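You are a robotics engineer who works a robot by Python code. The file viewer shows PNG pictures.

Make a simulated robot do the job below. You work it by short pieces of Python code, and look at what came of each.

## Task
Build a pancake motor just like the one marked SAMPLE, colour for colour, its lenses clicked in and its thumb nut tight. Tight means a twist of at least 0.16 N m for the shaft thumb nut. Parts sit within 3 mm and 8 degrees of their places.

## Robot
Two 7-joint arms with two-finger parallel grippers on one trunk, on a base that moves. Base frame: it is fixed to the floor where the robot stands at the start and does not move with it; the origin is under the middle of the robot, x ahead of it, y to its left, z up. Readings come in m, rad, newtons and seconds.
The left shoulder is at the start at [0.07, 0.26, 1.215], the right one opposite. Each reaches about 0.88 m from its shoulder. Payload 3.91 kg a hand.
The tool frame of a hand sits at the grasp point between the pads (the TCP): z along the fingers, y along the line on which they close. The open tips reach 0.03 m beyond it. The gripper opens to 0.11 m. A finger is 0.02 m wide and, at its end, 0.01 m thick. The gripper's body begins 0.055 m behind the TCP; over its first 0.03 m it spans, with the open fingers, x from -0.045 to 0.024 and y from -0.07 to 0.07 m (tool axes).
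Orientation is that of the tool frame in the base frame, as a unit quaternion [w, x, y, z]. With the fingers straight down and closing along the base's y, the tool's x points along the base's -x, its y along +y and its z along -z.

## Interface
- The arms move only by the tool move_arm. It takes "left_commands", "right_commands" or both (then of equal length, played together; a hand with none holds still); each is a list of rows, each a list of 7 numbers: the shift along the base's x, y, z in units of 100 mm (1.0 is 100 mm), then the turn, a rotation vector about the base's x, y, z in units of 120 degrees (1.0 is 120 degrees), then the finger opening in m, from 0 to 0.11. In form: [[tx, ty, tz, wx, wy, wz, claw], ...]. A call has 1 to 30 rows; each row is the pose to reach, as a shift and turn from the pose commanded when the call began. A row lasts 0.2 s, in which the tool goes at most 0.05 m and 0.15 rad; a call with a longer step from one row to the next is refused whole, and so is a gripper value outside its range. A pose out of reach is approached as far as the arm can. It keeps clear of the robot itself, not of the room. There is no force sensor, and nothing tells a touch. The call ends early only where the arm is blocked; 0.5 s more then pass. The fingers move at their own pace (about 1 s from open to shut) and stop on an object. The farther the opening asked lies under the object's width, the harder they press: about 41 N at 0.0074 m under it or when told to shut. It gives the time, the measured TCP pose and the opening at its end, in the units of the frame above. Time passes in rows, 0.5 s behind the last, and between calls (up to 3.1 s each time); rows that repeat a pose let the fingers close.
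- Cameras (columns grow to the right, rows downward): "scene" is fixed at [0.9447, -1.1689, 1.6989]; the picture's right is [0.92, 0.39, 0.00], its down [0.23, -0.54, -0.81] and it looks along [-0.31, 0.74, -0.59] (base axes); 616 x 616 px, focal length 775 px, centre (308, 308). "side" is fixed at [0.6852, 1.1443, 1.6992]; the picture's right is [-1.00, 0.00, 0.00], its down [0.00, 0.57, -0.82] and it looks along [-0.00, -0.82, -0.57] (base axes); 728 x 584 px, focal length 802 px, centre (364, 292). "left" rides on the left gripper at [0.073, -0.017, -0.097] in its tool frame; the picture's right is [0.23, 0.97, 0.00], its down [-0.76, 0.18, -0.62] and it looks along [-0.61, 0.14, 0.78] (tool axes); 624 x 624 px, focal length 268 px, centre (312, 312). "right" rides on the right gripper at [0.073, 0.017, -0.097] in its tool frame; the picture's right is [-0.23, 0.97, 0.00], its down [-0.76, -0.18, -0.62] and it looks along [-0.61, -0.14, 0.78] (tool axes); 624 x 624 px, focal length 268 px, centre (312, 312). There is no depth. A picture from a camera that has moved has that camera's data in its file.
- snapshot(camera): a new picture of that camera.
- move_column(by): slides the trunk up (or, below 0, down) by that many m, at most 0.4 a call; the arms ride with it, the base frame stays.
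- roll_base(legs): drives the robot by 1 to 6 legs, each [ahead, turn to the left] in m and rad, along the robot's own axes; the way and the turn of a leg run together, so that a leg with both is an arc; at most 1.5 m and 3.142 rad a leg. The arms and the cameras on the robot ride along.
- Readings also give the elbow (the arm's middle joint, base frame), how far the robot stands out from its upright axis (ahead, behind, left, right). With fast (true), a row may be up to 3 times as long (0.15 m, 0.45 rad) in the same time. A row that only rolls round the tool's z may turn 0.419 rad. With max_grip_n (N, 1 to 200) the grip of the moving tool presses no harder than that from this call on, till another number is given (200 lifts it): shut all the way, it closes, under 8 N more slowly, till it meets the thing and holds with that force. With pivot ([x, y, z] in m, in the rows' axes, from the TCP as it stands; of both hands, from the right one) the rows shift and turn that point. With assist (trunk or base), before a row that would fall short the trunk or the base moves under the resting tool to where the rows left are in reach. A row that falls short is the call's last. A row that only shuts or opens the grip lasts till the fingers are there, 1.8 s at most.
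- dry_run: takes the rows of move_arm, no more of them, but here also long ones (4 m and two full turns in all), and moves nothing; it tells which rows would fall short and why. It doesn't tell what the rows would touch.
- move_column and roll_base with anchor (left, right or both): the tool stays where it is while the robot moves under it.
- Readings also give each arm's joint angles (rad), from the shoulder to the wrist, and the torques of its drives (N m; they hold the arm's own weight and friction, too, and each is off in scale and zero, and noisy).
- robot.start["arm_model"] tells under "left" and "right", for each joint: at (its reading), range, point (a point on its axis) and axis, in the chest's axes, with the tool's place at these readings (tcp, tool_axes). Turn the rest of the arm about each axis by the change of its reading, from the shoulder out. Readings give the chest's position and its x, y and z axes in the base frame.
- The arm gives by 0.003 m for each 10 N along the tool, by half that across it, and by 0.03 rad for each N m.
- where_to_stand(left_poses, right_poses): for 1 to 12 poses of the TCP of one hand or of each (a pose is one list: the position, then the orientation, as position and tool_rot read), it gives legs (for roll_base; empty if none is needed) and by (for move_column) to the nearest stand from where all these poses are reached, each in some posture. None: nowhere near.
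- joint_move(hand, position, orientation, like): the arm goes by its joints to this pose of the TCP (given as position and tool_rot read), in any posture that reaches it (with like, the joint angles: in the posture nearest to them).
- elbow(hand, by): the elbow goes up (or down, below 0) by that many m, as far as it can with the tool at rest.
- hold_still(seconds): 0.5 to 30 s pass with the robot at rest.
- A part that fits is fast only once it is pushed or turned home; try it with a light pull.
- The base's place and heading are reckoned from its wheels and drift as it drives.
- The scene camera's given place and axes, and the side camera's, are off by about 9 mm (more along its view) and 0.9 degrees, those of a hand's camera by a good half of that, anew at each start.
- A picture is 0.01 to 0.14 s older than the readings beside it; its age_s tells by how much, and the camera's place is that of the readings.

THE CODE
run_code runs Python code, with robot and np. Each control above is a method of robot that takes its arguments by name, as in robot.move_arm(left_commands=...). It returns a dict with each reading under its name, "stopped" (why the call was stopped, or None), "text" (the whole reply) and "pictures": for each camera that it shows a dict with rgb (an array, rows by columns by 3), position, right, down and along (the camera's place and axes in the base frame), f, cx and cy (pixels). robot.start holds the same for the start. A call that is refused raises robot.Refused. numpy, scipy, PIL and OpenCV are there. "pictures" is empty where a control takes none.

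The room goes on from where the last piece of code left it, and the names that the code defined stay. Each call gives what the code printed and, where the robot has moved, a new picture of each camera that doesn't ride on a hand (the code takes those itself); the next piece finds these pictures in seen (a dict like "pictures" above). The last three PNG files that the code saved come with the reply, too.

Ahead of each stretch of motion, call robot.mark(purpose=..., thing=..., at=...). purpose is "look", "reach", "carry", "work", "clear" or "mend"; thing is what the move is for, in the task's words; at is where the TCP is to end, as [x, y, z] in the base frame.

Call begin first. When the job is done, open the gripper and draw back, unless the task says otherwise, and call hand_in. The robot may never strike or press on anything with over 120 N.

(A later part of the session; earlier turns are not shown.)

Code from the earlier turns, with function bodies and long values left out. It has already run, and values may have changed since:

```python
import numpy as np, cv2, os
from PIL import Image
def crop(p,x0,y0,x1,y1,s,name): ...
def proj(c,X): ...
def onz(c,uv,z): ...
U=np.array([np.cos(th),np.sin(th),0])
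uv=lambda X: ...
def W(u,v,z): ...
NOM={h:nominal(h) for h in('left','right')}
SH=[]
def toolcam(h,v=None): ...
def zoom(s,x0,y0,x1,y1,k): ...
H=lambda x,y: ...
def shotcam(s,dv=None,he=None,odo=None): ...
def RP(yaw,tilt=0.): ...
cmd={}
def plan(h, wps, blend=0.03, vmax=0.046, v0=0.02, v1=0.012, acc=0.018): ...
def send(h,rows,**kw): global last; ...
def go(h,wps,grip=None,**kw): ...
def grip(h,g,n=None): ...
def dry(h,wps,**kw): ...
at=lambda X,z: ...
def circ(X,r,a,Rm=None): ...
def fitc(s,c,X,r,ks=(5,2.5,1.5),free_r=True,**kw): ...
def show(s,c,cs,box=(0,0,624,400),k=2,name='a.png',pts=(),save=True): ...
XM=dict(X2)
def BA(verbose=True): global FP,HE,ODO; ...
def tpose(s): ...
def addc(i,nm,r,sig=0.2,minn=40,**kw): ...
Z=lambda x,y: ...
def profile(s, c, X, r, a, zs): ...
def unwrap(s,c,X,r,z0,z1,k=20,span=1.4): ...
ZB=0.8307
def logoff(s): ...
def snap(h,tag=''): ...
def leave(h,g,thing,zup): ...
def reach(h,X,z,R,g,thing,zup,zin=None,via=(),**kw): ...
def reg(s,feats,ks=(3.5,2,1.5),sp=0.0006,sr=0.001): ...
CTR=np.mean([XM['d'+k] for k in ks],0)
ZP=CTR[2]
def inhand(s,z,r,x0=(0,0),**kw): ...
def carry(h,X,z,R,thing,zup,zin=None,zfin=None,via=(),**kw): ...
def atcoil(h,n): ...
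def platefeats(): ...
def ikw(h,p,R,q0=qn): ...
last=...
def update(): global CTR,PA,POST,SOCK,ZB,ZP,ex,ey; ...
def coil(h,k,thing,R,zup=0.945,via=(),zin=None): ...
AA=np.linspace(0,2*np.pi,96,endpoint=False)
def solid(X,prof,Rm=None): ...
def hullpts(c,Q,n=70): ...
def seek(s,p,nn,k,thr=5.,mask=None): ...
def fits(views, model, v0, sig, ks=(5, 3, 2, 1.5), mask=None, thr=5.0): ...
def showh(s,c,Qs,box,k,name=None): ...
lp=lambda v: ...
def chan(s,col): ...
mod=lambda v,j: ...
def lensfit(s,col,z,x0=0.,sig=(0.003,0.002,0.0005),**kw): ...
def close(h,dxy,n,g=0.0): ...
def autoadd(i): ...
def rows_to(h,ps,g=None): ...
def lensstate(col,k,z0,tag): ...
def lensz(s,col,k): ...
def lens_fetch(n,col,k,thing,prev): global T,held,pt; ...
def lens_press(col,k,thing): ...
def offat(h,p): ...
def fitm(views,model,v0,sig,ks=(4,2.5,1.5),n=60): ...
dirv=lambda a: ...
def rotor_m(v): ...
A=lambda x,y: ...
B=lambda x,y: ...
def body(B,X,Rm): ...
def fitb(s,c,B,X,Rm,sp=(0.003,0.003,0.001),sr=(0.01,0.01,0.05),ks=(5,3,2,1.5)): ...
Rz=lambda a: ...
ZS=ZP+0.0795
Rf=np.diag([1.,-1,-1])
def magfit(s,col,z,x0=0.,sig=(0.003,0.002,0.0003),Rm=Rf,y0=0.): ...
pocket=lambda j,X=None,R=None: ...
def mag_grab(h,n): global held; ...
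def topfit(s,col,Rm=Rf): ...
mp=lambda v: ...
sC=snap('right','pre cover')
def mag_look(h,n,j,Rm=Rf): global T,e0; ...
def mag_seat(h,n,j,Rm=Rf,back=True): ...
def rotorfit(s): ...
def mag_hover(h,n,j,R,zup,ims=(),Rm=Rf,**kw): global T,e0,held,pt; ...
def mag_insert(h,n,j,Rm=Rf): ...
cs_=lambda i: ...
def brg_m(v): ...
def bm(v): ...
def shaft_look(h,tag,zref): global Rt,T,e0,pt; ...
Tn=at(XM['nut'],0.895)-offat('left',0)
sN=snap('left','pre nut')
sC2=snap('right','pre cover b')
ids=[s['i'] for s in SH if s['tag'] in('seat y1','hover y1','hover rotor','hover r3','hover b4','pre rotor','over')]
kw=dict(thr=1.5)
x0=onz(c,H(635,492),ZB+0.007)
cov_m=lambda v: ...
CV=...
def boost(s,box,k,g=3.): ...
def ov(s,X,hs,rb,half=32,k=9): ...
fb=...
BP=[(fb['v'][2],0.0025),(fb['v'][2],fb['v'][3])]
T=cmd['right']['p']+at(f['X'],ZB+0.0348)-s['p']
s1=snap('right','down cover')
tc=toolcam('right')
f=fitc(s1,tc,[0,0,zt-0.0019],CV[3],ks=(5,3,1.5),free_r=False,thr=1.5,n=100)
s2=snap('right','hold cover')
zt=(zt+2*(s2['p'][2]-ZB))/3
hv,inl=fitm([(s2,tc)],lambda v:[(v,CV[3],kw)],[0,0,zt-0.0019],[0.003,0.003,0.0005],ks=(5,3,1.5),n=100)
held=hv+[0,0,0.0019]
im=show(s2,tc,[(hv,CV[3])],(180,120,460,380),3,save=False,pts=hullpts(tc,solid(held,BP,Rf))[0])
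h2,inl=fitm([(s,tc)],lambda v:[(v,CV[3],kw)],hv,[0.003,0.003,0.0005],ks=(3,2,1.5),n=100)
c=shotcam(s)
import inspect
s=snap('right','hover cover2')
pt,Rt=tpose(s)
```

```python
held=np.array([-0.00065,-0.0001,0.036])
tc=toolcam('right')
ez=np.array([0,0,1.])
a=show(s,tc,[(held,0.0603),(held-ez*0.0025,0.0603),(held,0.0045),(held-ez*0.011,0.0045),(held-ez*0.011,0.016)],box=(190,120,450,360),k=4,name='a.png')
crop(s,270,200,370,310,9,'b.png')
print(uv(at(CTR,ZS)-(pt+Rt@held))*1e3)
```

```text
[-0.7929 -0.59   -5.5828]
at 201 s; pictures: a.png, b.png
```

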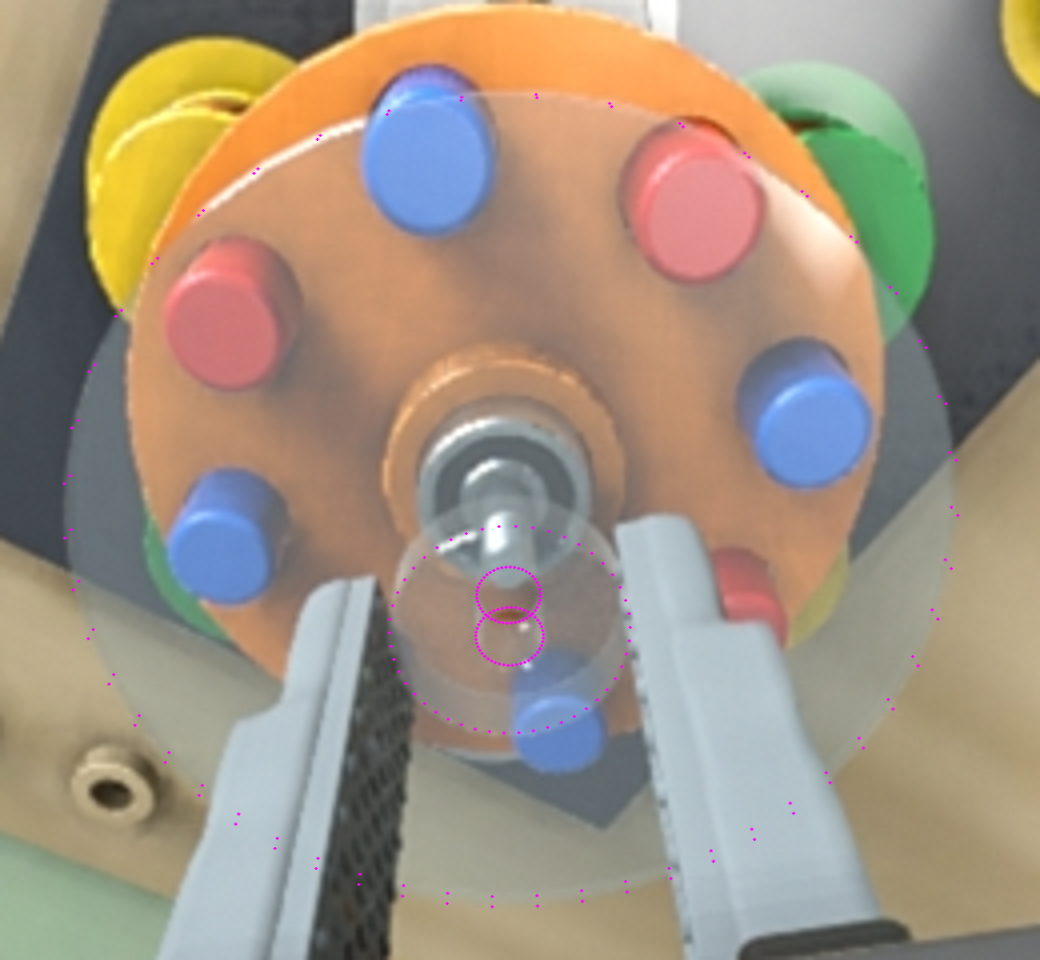

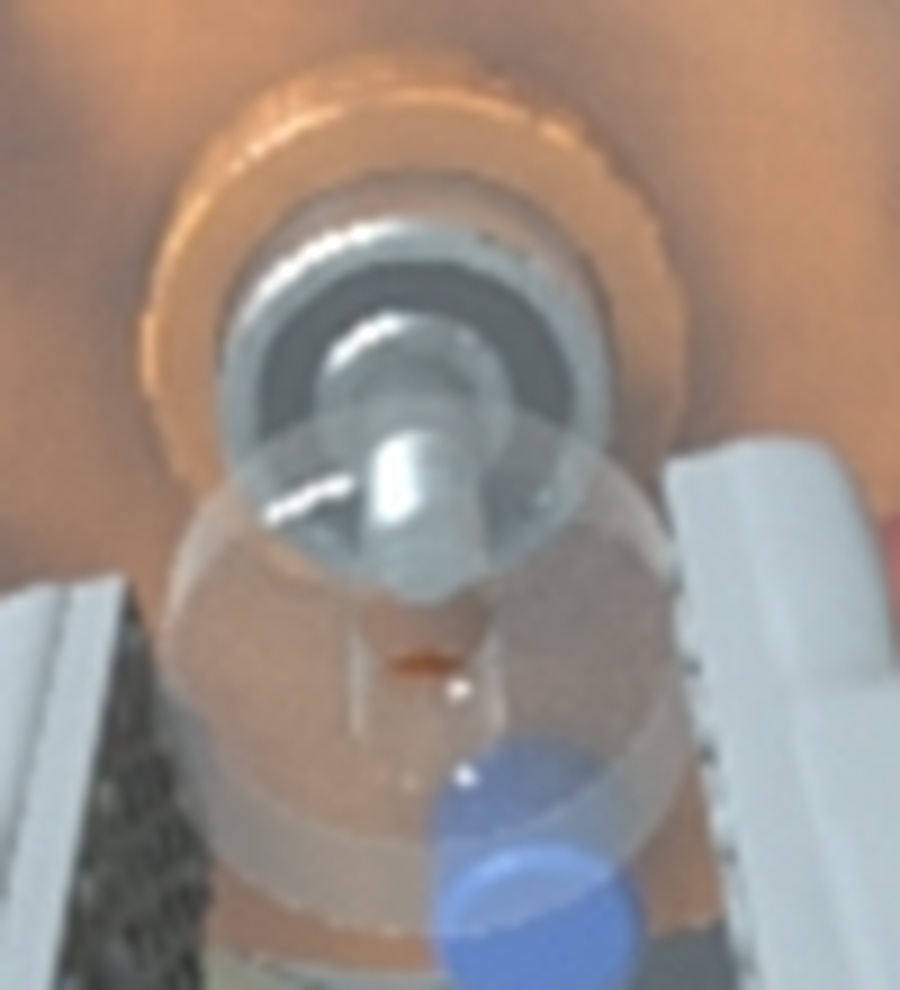

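```python
dlt=at(CTR,ZS+0.0018)-(pt+Rt@held)
robot.mark(purpose='carry',thing='clear cover',at=at(cmd['right']['p']+dlt,ZP+0.0587+0.036).tolist())
send('right',rows_to('right',[cmd['right']['p']+dlt]))
s,dlt=shaft_look('right','cover tip',ZS)
crop(s,270,200,370,310,9,'b.png')
```

```text
right 1 rows t 201.7 uv [ 0.6945 -0.2885  0.9662] err mm [ 0.9 -0.5 -0.1] mrad [ 4.  1. -5.] gap 0.0304 q [ 1.87  0.2  -1.94  1.98 -1.17  0.15  2.55] cz 1.2152
reg [ 0.18 -0.32 -0.2 ] [-0.2 -0.1 -1.2] inl [(31, 48), (44, 52), (33, 39), (14, 38), (14, 52), (7, 21), (68, 72), (79, 80), (35, 35)]
cover tip delta [-0.2901  0.6291 -2.374 ] off [ 1.43   -0.6183 -0.6589] [20.56  1.51  6.47 -0.6   0.19 -0.03 -0.04]
at 202 s; pictures: scene, side, b.png
```

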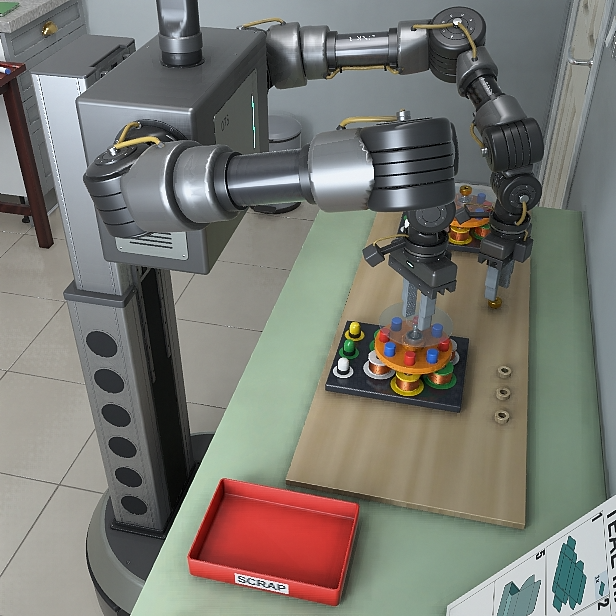

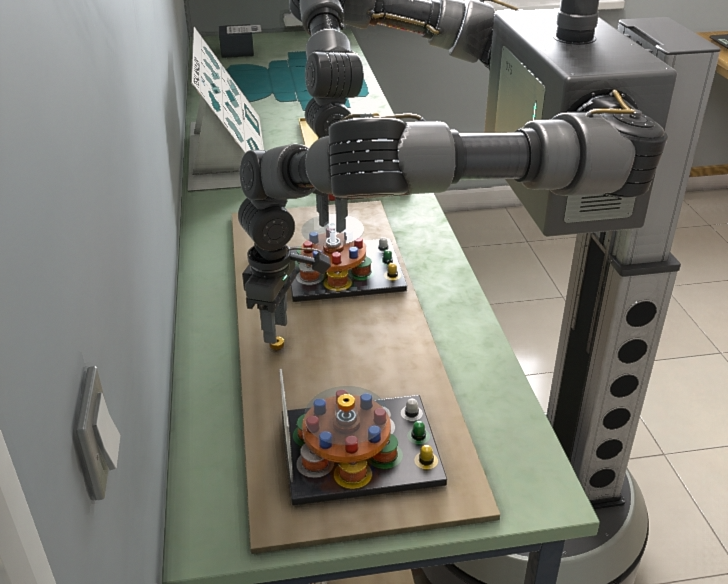

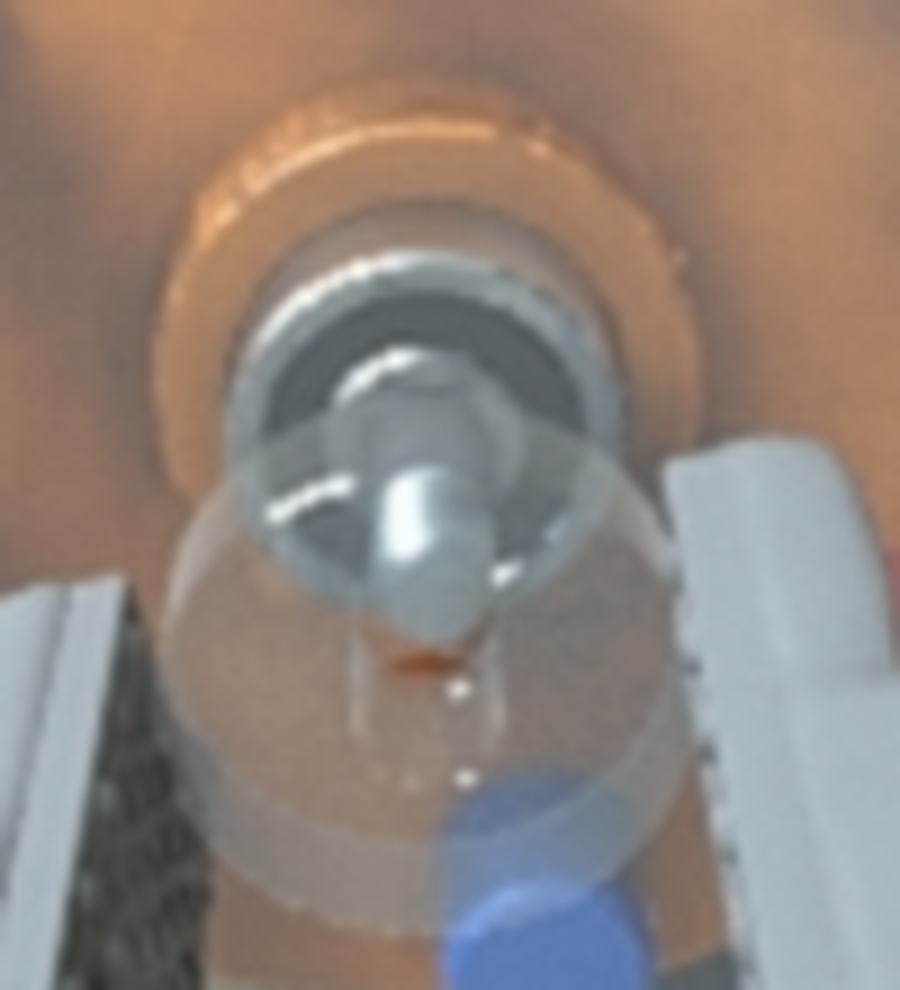

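```python
ez=np.array([0,0,1.])
P0=T.copy()
send('right',rows_to('right',[P0+ez*0.0015,P0-ez*0.001,P0-ez*0.0035,P0-ez*0.006]))
s,dlt=shaft_look('right','cover on',ZP+0.0587)
crop(s,270,200,370,310,9,'b.png')
a=show(s,tc,[(held,0.0603),(held,0.0045),(held-ez*0.011,0.0045),(held-ez*0.011,0.016)],box=(190,120,450,360),k=4,name='a.png')
```

```text
right 4 rows t 202.8 uv [ 0.6942 -0.2879  0.9579] err mm [ 0.3 -0.3  0.2] mrad [ 4. -1. -5.] gap 0.0304 q [ 1.86  0.2  -1.95  1.98 -1.17  0.13  2.56] cz 1.2152
reg [ 0.48 -0.3  -0.05] [-0.5 -0.  -2. ] inl [(32, 46), (44, 50), (36, 44), (14, 32), (11, 40), (9, 20), (66, 70), (78, 80), (33, 33)]
cover on delta [  0.3471   0.101  -15.5664] off [ 1.0299 -0.7282  0.1066] [19.95  0.25  6.76  0.4  -0.03  0.5  -0.02]
at 203 s; pictures: scene, side, b.png, a.png
```

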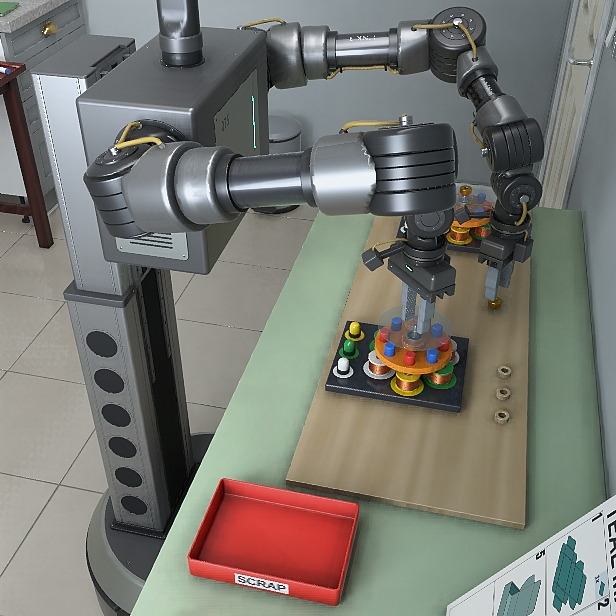

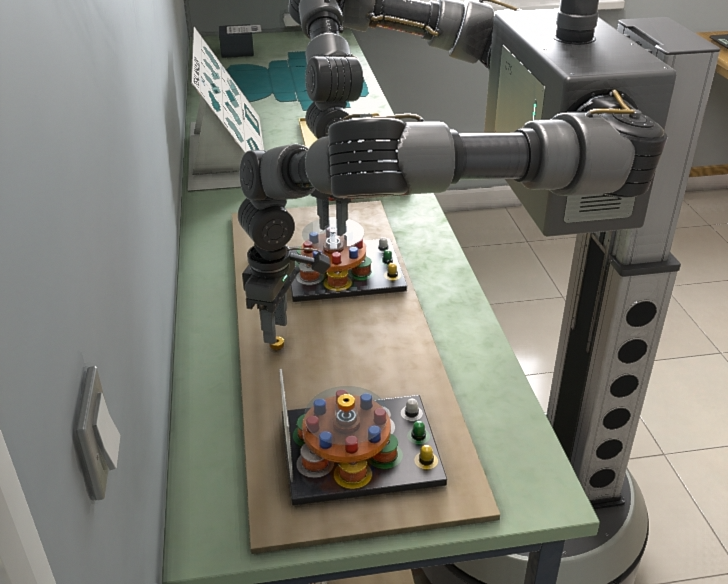

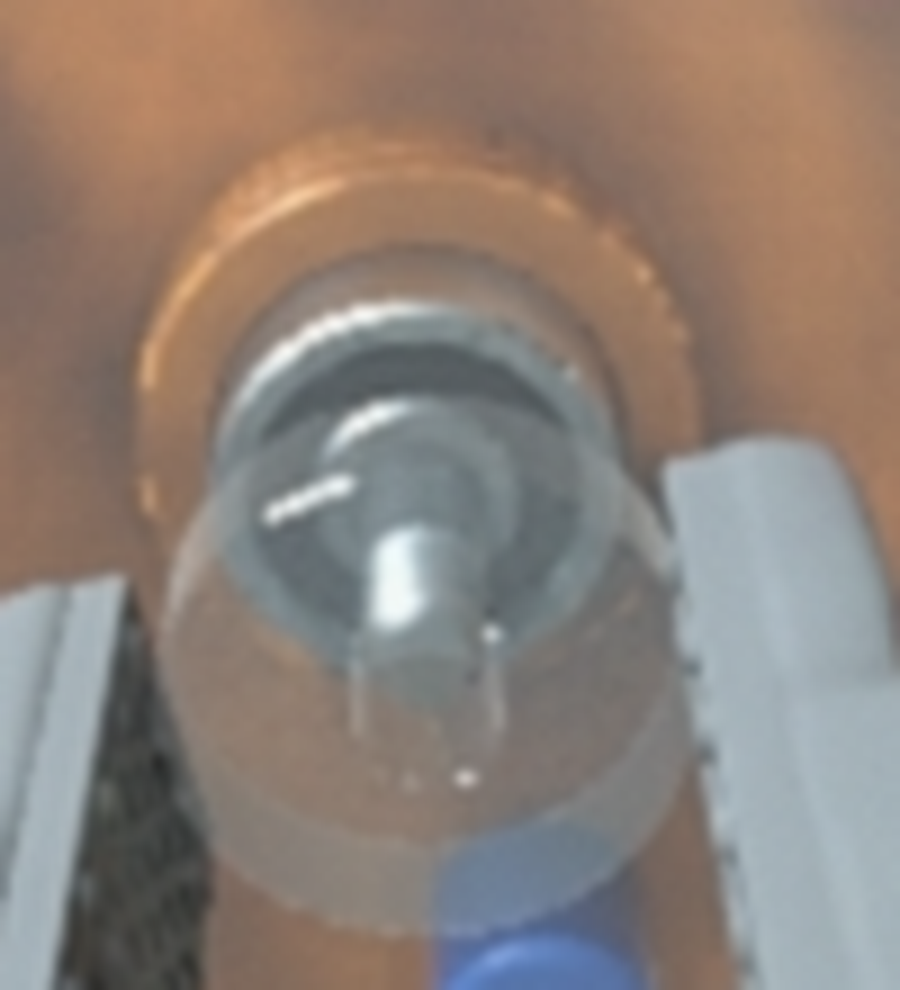

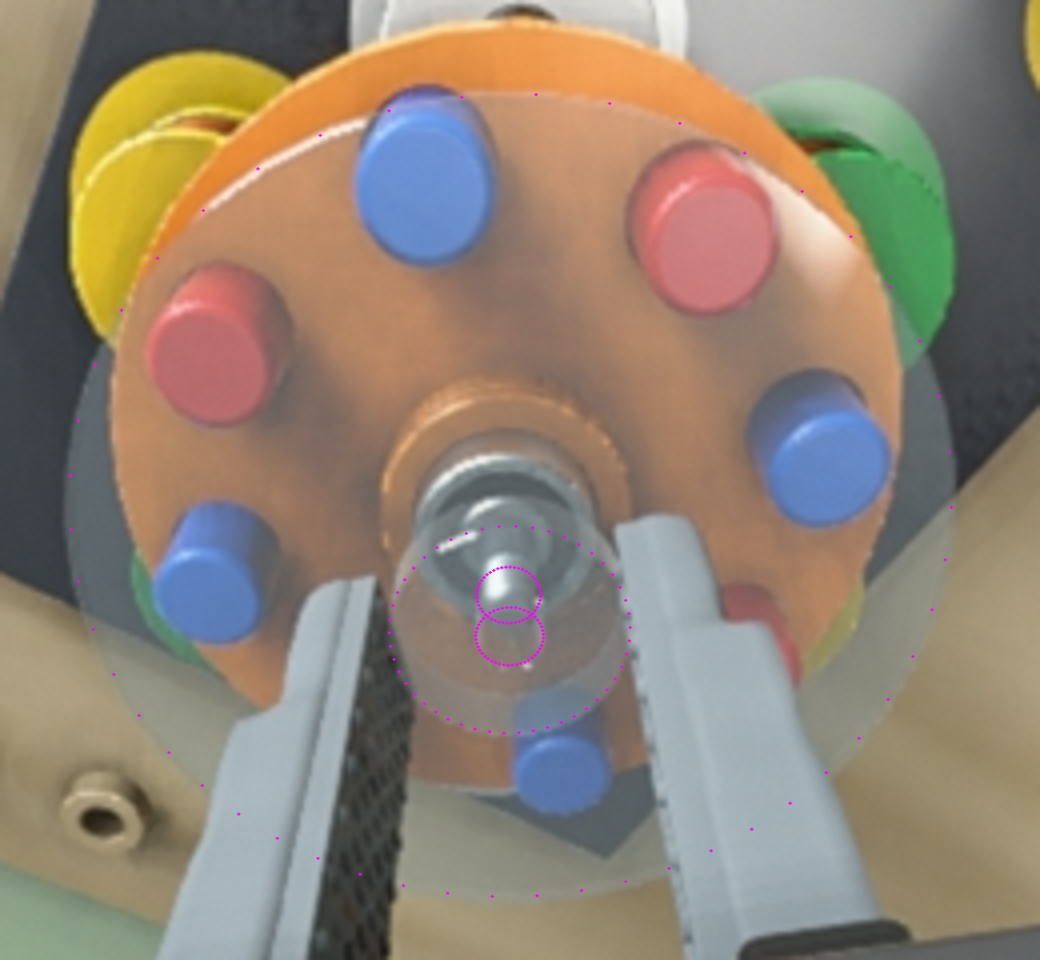

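```python
P1=T.copy(); c0=cmd['right']['p'].copy()
ps=[at(P1,c0[2]-0.004),at(P1,c0[2]-0.009),at(P1,c0[2]-0.013),at(P1,P1[2]-0.0003)]
send('right',rows_to('right',ps))
s,dlt=shaft_look('right','cover seat',ZP+0.0587)
crop(s,270,200,370,310,9,'b.png')
a=show(s,tc,[(held,0.0603),(held,0.0045),(held-ez*0.011,0.0045),(held-ez*0.011,0.016)],box=(190,120,450,360),k=4,name='a.png')
```

```text
right 4 rows t 204.1 uv [ 0.6945 -0.2878  0.942 ] err mm [ 0.5 -0.2 -0.5] mrad [ 3. -3. -5.] gap 0.0304 q [ 1.83  0.19 -1.96  1.97 -1.16  0.1   2.55] cz 1.2152
reg [-0.38 -0.19  0.14] [-0.4  0.1 -1.3] inl [(29, 44), (43, 47), (32, 38), (6, 20), (11, 25), (5, 21), (67, 73), (79, 80), (29, 29)]
cover seat delta [ 0.0894 -0.1354 -0.2559] off [ 0.8731 -0.5736  0.6618] [19.   -0.64  6.81  0.52  0.43  0.83  0.03]
at 204 s; pictures: scene, side, b.png, a.png
```

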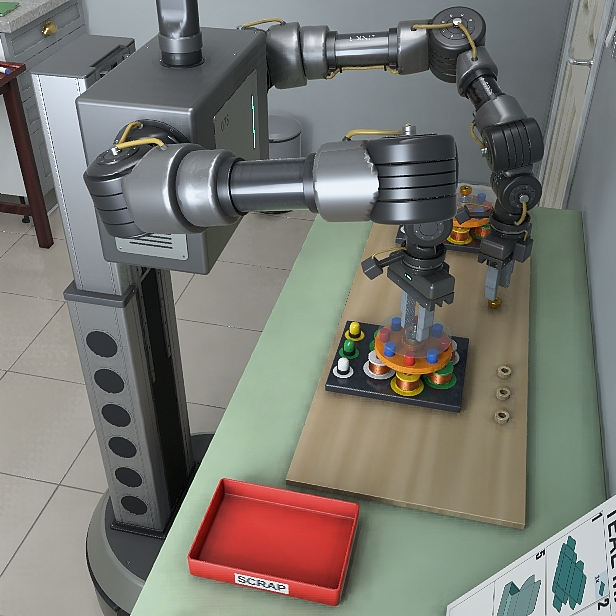

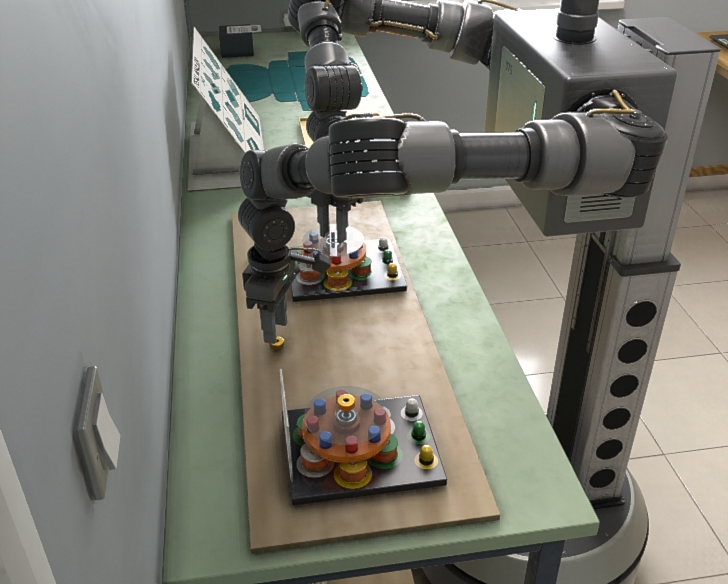

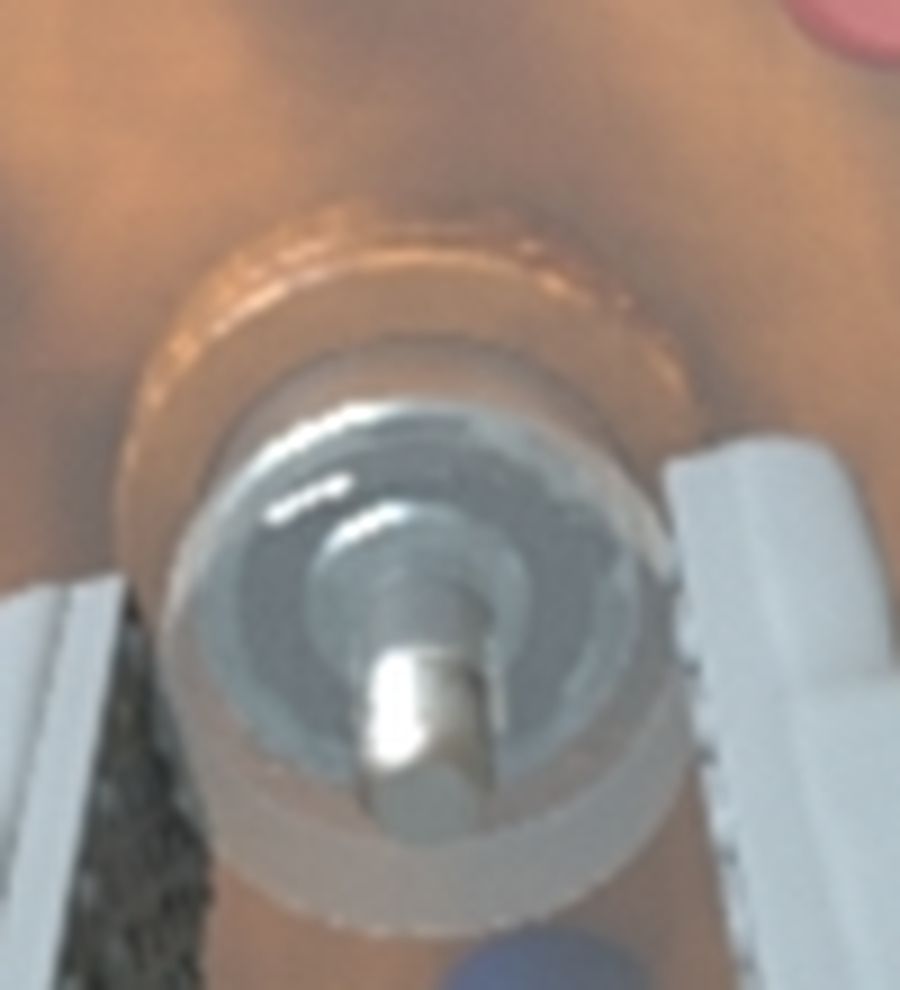

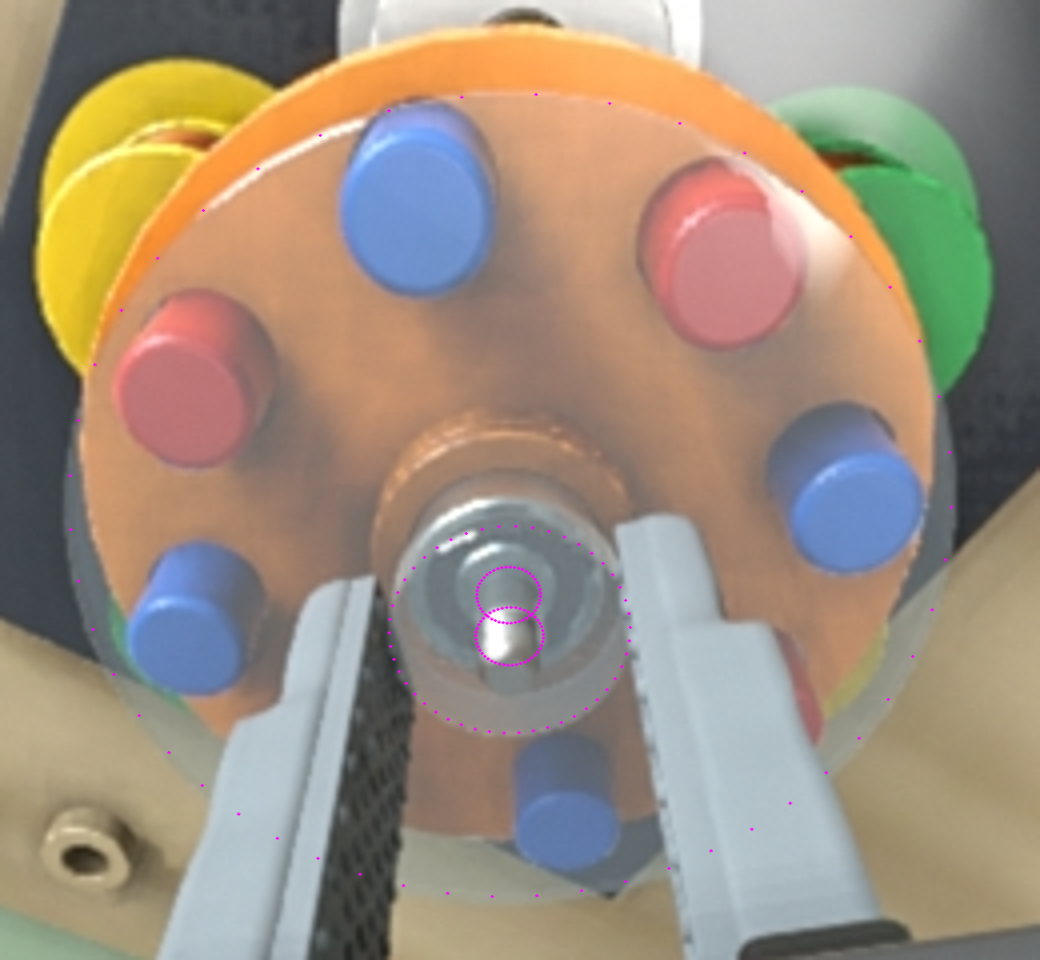

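```python
sCseat=s
wps=[(at(cmd['right']['p'],0.995),None,None),(W(0.66,-0.52,0.995),None,None)]
print(dry('right',wps))
robot.mark(purpose='clear',thing='clear cover',at=W(0.66,-0.52,0.995).tolist())
grip('right',0.046)
go('right',wps,blend=0.03)
s=snap('right','parked'); Image.fromarray(s['rgb']).save('a.png')
sN=snap('left','above nut'); Image.fromarray(sN['rgb']).save('b.png')
```

```text
every row is in reach
{'stopped': None, 'text': 'every row is in reach', 'every row is in reach': '', 'pictures': {}}
right 1 rows t 204.6 uv [ 0.6945 -0.2878  0.942 ] err mm [-1.4  0.5  0.3] mrad [ 3. -3.  4.] gap 0.0461 q [ 1.83  0.19 -1.96  1.97 -1.16  0.1   2.54] cz 1.2152
right 8 rows t 206.6 uv [ 0.66  -0.52   0.995] err mm [ 1.1 -0.   1. ] mrad [ 5. -3.  4.] gap 0.0461 q [ 2.05  0.84 -2.07  2.29 -1.26  0.14  2.17] cz 1.2156
at 207 s; pictures: scene, side, a.png, b.png
```

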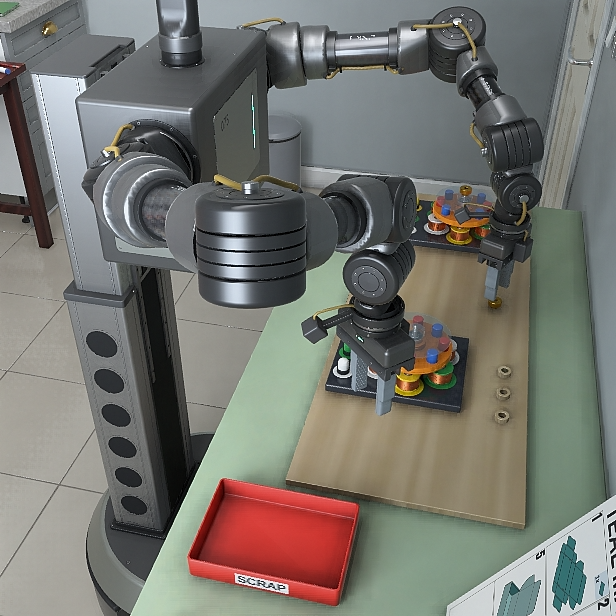

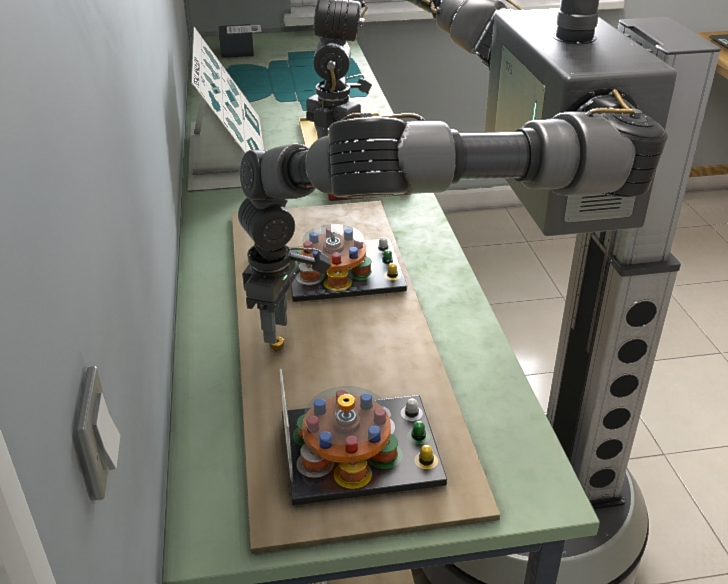

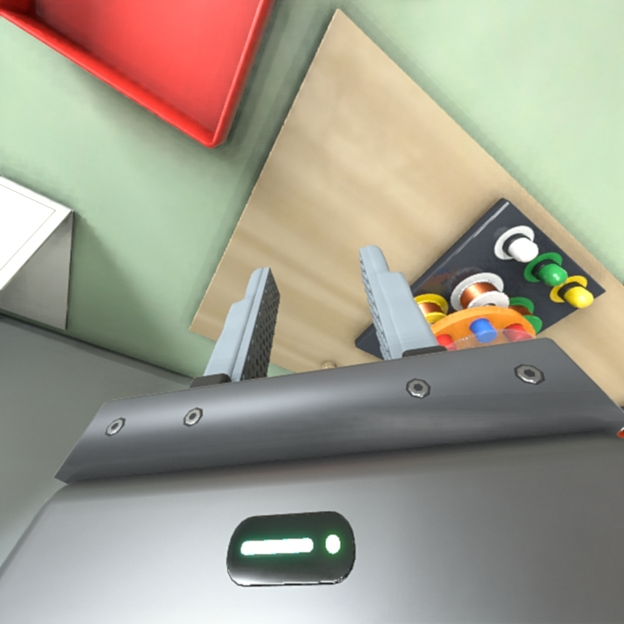

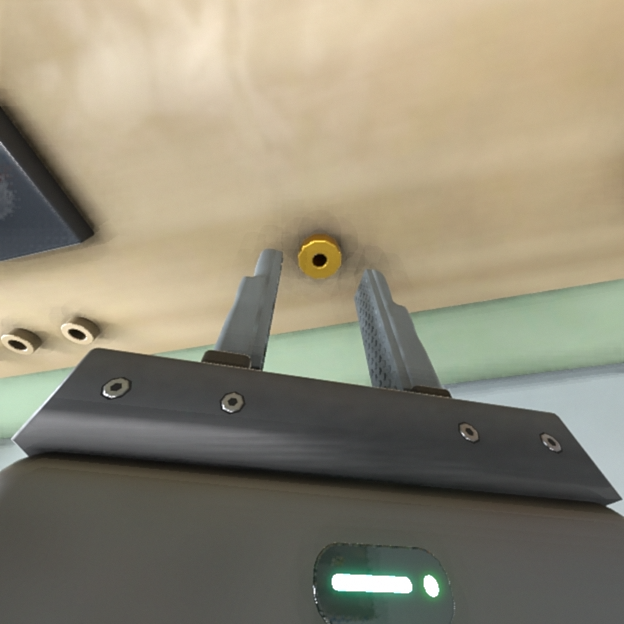

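```python
crop(sN,285,222,355,292,12,'a.png')
crop(seen['scene'],470,280,520,325,16,'b.png')
crop(seen['side'],325,380,370,425,16,'c.png')
print(uv(XM['nut']), XM['nut'], last['left_joint angles'], last['left_joint torques'])
print([ (j['range']) for j in robot.start['arm_model']['left']['joints']] if 'joints' in robot.start['arm_model']['left'] else robot.start['arm_model']['left'])
```

```text
[ 0.8245 -0.0696  0.846 ] [0.8255 0.0566 0.846 ] [1.73, 0.19, -2.112, 1.428, -1.084, 0.225, 2.379] [20.71, -1.63, 6.49, -5.13, -0.13, 0.04, -0.11]
{'at': [2.07293, 0.28309, -1.99352, 1.28107, -1.45997, 0.53582, 2.4953], 'range': [[-1.15192, 2.96706], [-0.40143, 2.56563], [-2.56563, 2.56563], [0.03491, 2.51327], [-1.46608, 1.46608], [-2.00713, 2.00713], [-3.00197, 3.00197]], 'point': [[0.0698, 0.188, 0.0001], [0.0698, 0.2603, 0.0], [0.1654, 0.292, 0.0525], [0.4013, 0.3389, 0.1676], [0.572, 0.1787, 0.1614], [0.6036, 0.2025, 0.0948], [0.6036, 0.2025, 0.0398]], 'axis': [[0.0, -1.0, 0.0002], [-0.4815, 0.0001, 0.8765], [-0.8416, -0.2793, -0.4623], [0.3387, 0.3938, -0.8545], [-0.6864, -0.5178, -0.5107], [-0.6022, 0.7984, -0.0002], [-0.0003, 0.0, 1.0]], 'slides': [False, False, False, False, False, False, False], 'tcp': [0.6036, 0.2025, -0.0952], 'tool_axes': [[-1.0, 0.0001, -0.0003], [0.0001, 1.0, 0.0], [0.0003, 0.0, -1.0]]}
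at 207 s; pictures: a.png, b.png, c.png
```

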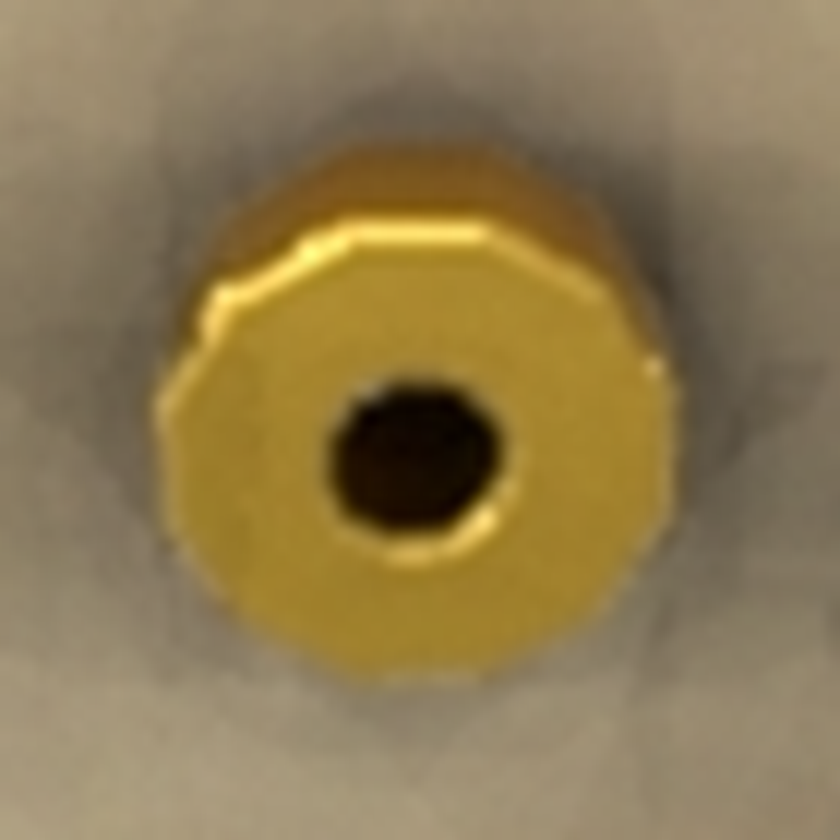

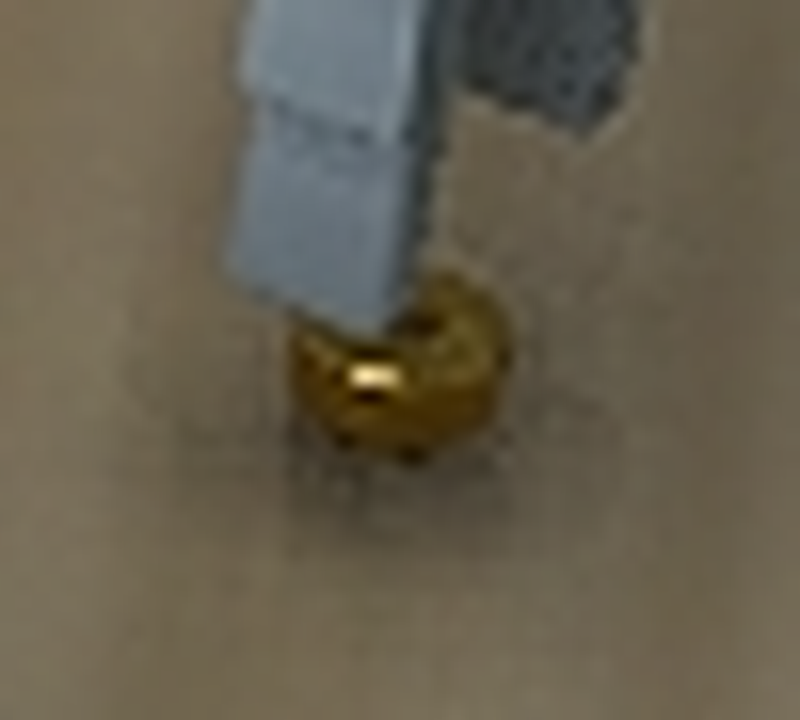

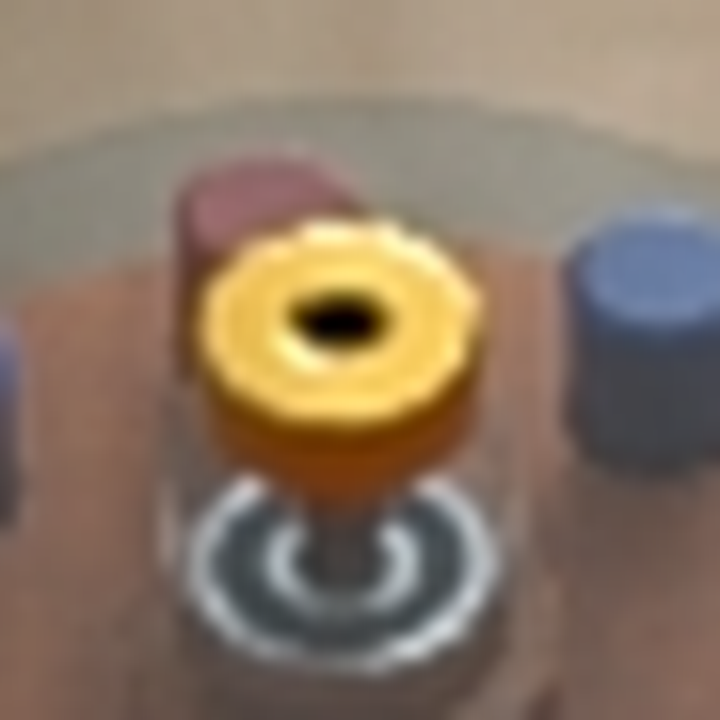

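```python
def bp(c,px,z):
    d=c['R']@np.array([(px[0]-c['cx'])/c['f'],(px[1]-c['cy'])/c['f'],1.]); return c['o']+d*(z-c['o'][2])/d[2]
c=shotcam(sN)
print(proj(c,XM['nut']), bp(c,proj(c,XM['nut']),XM['nut'][2]))
V=np.array([(345,218),(492,220),(612,290),(678,392),(676,512),(605,615),(482,683),(350,681),(235,618),(170,520),(158,405),(215,290)])/12+np.array([285,222])
for zt in (ZB+0.0145,ZB+0.016):
    P=np.array([bp(c,v,zt) for v in V]); C=P.mean(0); d=P-C
    ang=np.degrees(np.arctan2(d[:,1],d[:,0]))-8.75
    print(uv(C),np.round(np.hypot(d[:,0],d[:,1])*1e3,1),np.round(ang%30,1), np.degrees(np.angle(np.exp(1j*np.radians(ang*12)).mean()))/12)
print(uv(sN['p']), uv(cmd['left']['R'][:,1]), np.degrees(np.arctan2(*uv(cmd['left']['R'][:,1])[[1,0]])))
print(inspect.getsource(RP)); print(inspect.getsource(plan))
```

```text
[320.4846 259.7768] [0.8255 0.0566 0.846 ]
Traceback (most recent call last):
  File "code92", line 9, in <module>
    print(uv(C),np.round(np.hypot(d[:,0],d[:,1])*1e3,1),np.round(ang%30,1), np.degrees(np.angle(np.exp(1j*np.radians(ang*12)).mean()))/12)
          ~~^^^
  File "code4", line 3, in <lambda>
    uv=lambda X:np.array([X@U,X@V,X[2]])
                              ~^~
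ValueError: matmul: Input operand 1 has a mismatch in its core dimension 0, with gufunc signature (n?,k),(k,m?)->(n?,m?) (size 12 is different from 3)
at 207 s; pictures: none, as the robot has not moved
```

```python
VV=V.copy(); V=np.array([-U[1],U[0],0.]); print(U,V,uv(CTR),W(0.6961,-0.288,0))
for zt in (ZB+0.0145,ZB+0.016):
    Pn=np.array([bp(c,v,zt) for v in VV]); Cn=Pn.mean(0); d=Pn-Cn
    ang=np.degrees(np.arctan2(d[:,1],d[:,0]))-8.75
    print(uv(Cn),np.round(np.hypot(d[:,0],d[:,1])*1e3,1),np.round(ang%30,1), np.degrees(np.angle(np.exp(1j*np.radians(ang*12)).mean()))/12)
print(uv(sN['p']), uv(cmd['left']['R'][:,1]), np.degrees(np.arctan2(*uv(cmd['left']['R'][:,1])[[1,0]])))
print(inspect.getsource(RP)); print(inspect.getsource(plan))
import types
used=set()
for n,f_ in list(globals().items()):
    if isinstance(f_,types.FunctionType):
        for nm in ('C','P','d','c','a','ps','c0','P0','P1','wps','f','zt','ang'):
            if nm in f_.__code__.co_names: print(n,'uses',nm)
```

```text
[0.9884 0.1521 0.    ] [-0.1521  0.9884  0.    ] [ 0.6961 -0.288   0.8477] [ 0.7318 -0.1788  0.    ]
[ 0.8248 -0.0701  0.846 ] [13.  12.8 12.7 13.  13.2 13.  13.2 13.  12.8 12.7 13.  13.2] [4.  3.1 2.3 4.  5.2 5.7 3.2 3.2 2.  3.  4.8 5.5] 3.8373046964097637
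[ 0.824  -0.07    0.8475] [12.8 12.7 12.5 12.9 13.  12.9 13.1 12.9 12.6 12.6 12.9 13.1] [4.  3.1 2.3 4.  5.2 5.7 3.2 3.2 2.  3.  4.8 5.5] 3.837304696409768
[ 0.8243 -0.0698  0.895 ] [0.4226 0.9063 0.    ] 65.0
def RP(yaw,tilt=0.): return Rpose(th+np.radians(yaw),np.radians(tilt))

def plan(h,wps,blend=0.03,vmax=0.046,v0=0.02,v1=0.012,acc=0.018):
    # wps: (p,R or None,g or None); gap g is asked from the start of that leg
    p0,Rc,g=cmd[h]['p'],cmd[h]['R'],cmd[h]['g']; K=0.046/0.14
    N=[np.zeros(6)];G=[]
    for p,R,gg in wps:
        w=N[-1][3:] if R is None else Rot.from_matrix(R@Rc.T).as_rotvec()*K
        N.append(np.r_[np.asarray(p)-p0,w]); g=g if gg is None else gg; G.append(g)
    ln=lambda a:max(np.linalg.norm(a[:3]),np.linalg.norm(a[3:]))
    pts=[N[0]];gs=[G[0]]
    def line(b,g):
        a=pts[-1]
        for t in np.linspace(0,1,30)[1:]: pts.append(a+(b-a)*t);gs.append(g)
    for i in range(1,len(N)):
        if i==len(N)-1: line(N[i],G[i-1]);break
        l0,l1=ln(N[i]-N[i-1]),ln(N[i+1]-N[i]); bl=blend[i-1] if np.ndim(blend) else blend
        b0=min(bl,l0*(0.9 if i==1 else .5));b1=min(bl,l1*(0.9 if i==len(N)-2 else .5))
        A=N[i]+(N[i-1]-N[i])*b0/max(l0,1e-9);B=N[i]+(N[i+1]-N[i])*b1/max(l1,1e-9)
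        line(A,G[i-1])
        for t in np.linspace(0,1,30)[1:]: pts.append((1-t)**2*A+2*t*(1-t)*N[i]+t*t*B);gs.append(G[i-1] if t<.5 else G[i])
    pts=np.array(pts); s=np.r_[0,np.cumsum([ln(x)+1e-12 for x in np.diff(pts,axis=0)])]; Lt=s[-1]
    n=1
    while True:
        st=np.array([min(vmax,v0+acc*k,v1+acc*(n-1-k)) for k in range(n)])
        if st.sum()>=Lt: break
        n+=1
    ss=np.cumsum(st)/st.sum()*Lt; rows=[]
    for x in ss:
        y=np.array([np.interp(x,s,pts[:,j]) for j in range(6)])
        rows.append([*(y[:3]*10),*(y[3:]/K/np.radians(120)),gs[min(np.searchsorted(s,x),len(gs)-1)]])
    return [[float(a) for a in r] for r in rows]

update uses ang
at 207 s; pictures: none, as the robot has not moved
```

```python
XN=W(0.8247,-0.0700,ZB+0.034)
print(offat('left',0))
robot.mark(purpose='reach',thing='thumb nut',at=XN.tolist())
Tn=XN-offat('left',0)
go('left',[(at(Tn,ZB+0.047),RP(-11.2),0.042),(Tn,None,None)],blend=0.008)
s=snap('left','at nut'); tc=toolcam('left')
crop(s,265,215,385,335,8,'a.png')
print(s['tq'])
```

```text
[-0.0011 -0.001   0.0006]
left 4 rows t 207.8 uv [ 0.8259 -0.0692  0.8649] err mm [-1.8  0.2  0.8] mrad [-1.  4.  1.] gap 0.042 q [ 1.65  0.19 -2.08  1.38 -1.1   0.17  2.58] cz 1.2157
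[20.1  -2.95  6.59 -4.48  0.08  0.   -0.09]
at 208 s; pictures: scene, side, a.png
```

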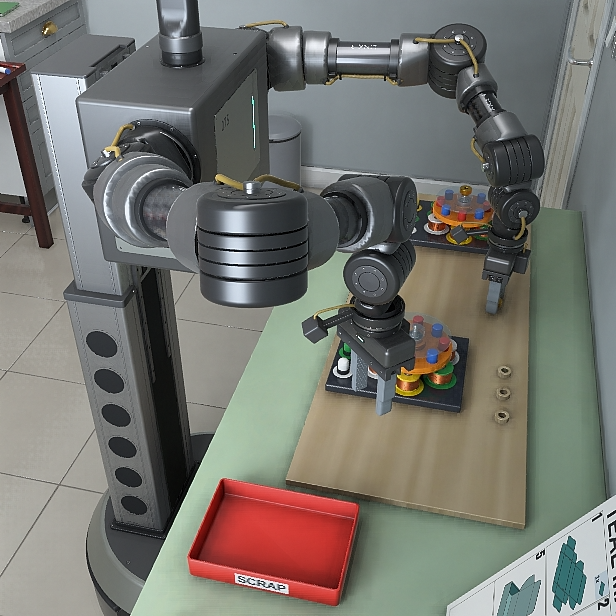

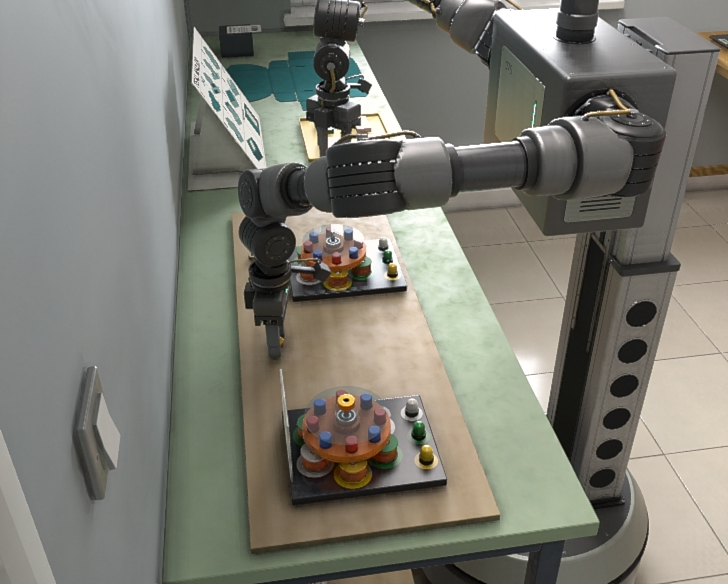

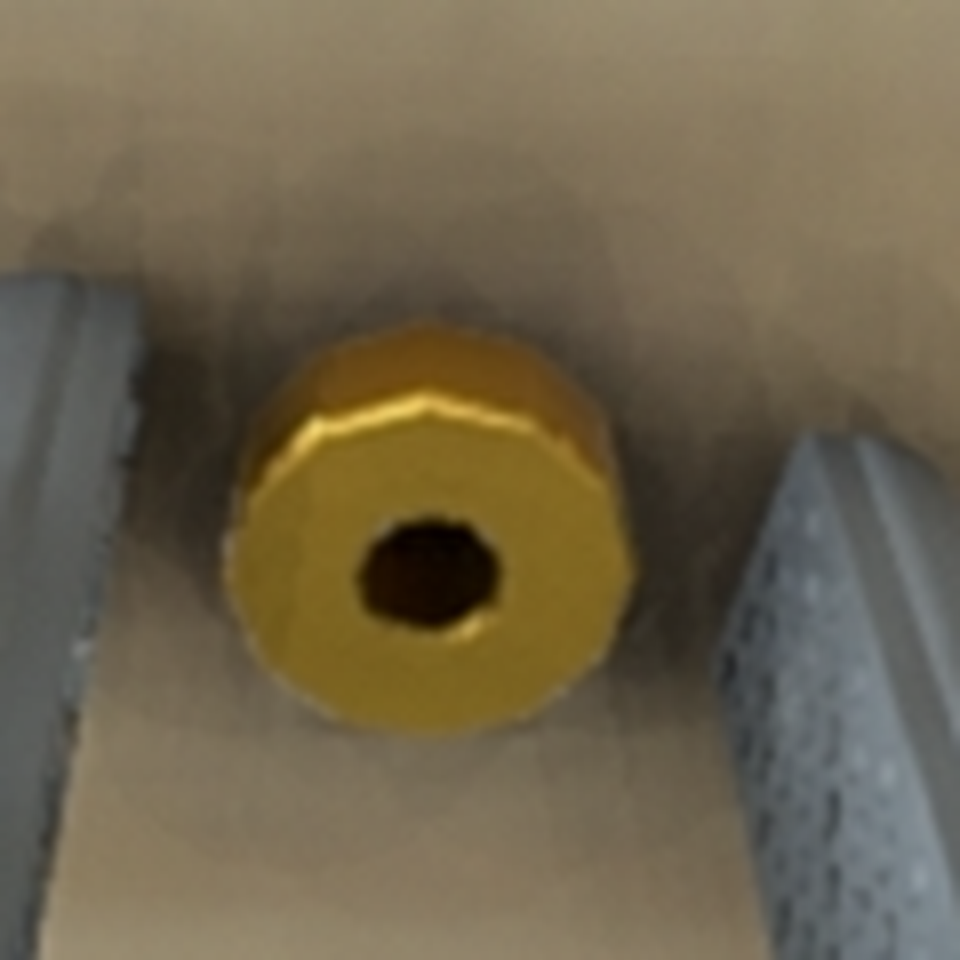

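```python
sN2=s
L=[]
for i,x in enumerate(SH):
    try: c=shotcam(x)
    except Exception as e: continue
    q=proj(c,XM['nut']); dd=XM['nut']-c['o']; dist=np.linalg.norm(dd)
    if dd@c['R'][:,2]>0 and x['h'] in NOM and 25<q[0]<600 and 25<q[1]<(345) and dist<0.4:
        L.append((i,x['h'],x['tag'],round(dist,3),round(np.degrees(np.arccos(-dd[2]/dist))),q,'dv' in x))
for l in L: print(l)
ims=[]
for l in L:
    q=l[5]; r_=int(0.026*268/l[3]*1.0); im=Image.fromarray(SH[l[0]]['rgb']).crop((int(q[0])-r_,int(q[1])-r_,int(q[0])+r_,int(q[1])+r_)).resize((240,240),Image.BICUBIC); im=np.array(im).copy(); cv2.putText(im,str(l[0]),(5,20),0,0.7,(255,255,255),2); ims.append(im)
while len(ims)%5: ims.append(np.zeros((240,240,3),np.uint8))
Image.fromarray(np.vstack([np.hstack(ims[i:i+5]) for i in range(0,len(ims),5)])).save('a.png')
```

```text
(2, 'left', 'stand', np.float64(0.373), 10, array([262.7759, 135.4881]), True)
(6, 'left', 'pre cg2', np.float64(0.242), 39, array([197.6669, 284.7696]), True)
(21, 'left', 'hover g1', np.float64(0.341), 61, array([596.2593, 343.756 ]), True)
(23, 'left', 'pre r2', np.float64(0.275), 48, array([133.7722, 303.4498]), False)
(25, 'right', 'pre cy2', np.float64(0.256), 45, array([484.6059, 288.5376]), True)
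(67, 'left', 'pre r2 b', np.float64(0.275), 48, array([133.5041, 303.6684]), False)
(74, 'left', 'down r1', np.float64(0.127), 18, array([265.805 , 200.9061]), False)
(75, 'left', 'hold r1', np.float64(0.126), 18, array([267.0669, 198.5565]), False)
(98, 'left', 'pre nut', np.float64(0.161), 27, array([320.1324, 259.6991]), False)
(108, 'left', 'above nut', np.float64(0.16), 27, array([320.4846, 259.7768]), False)
(109, 'left', 'at nut', np.float64(0.136), 33, array([319.3598, 285.8316]), False)
at 208 s; pictures: a.png
```

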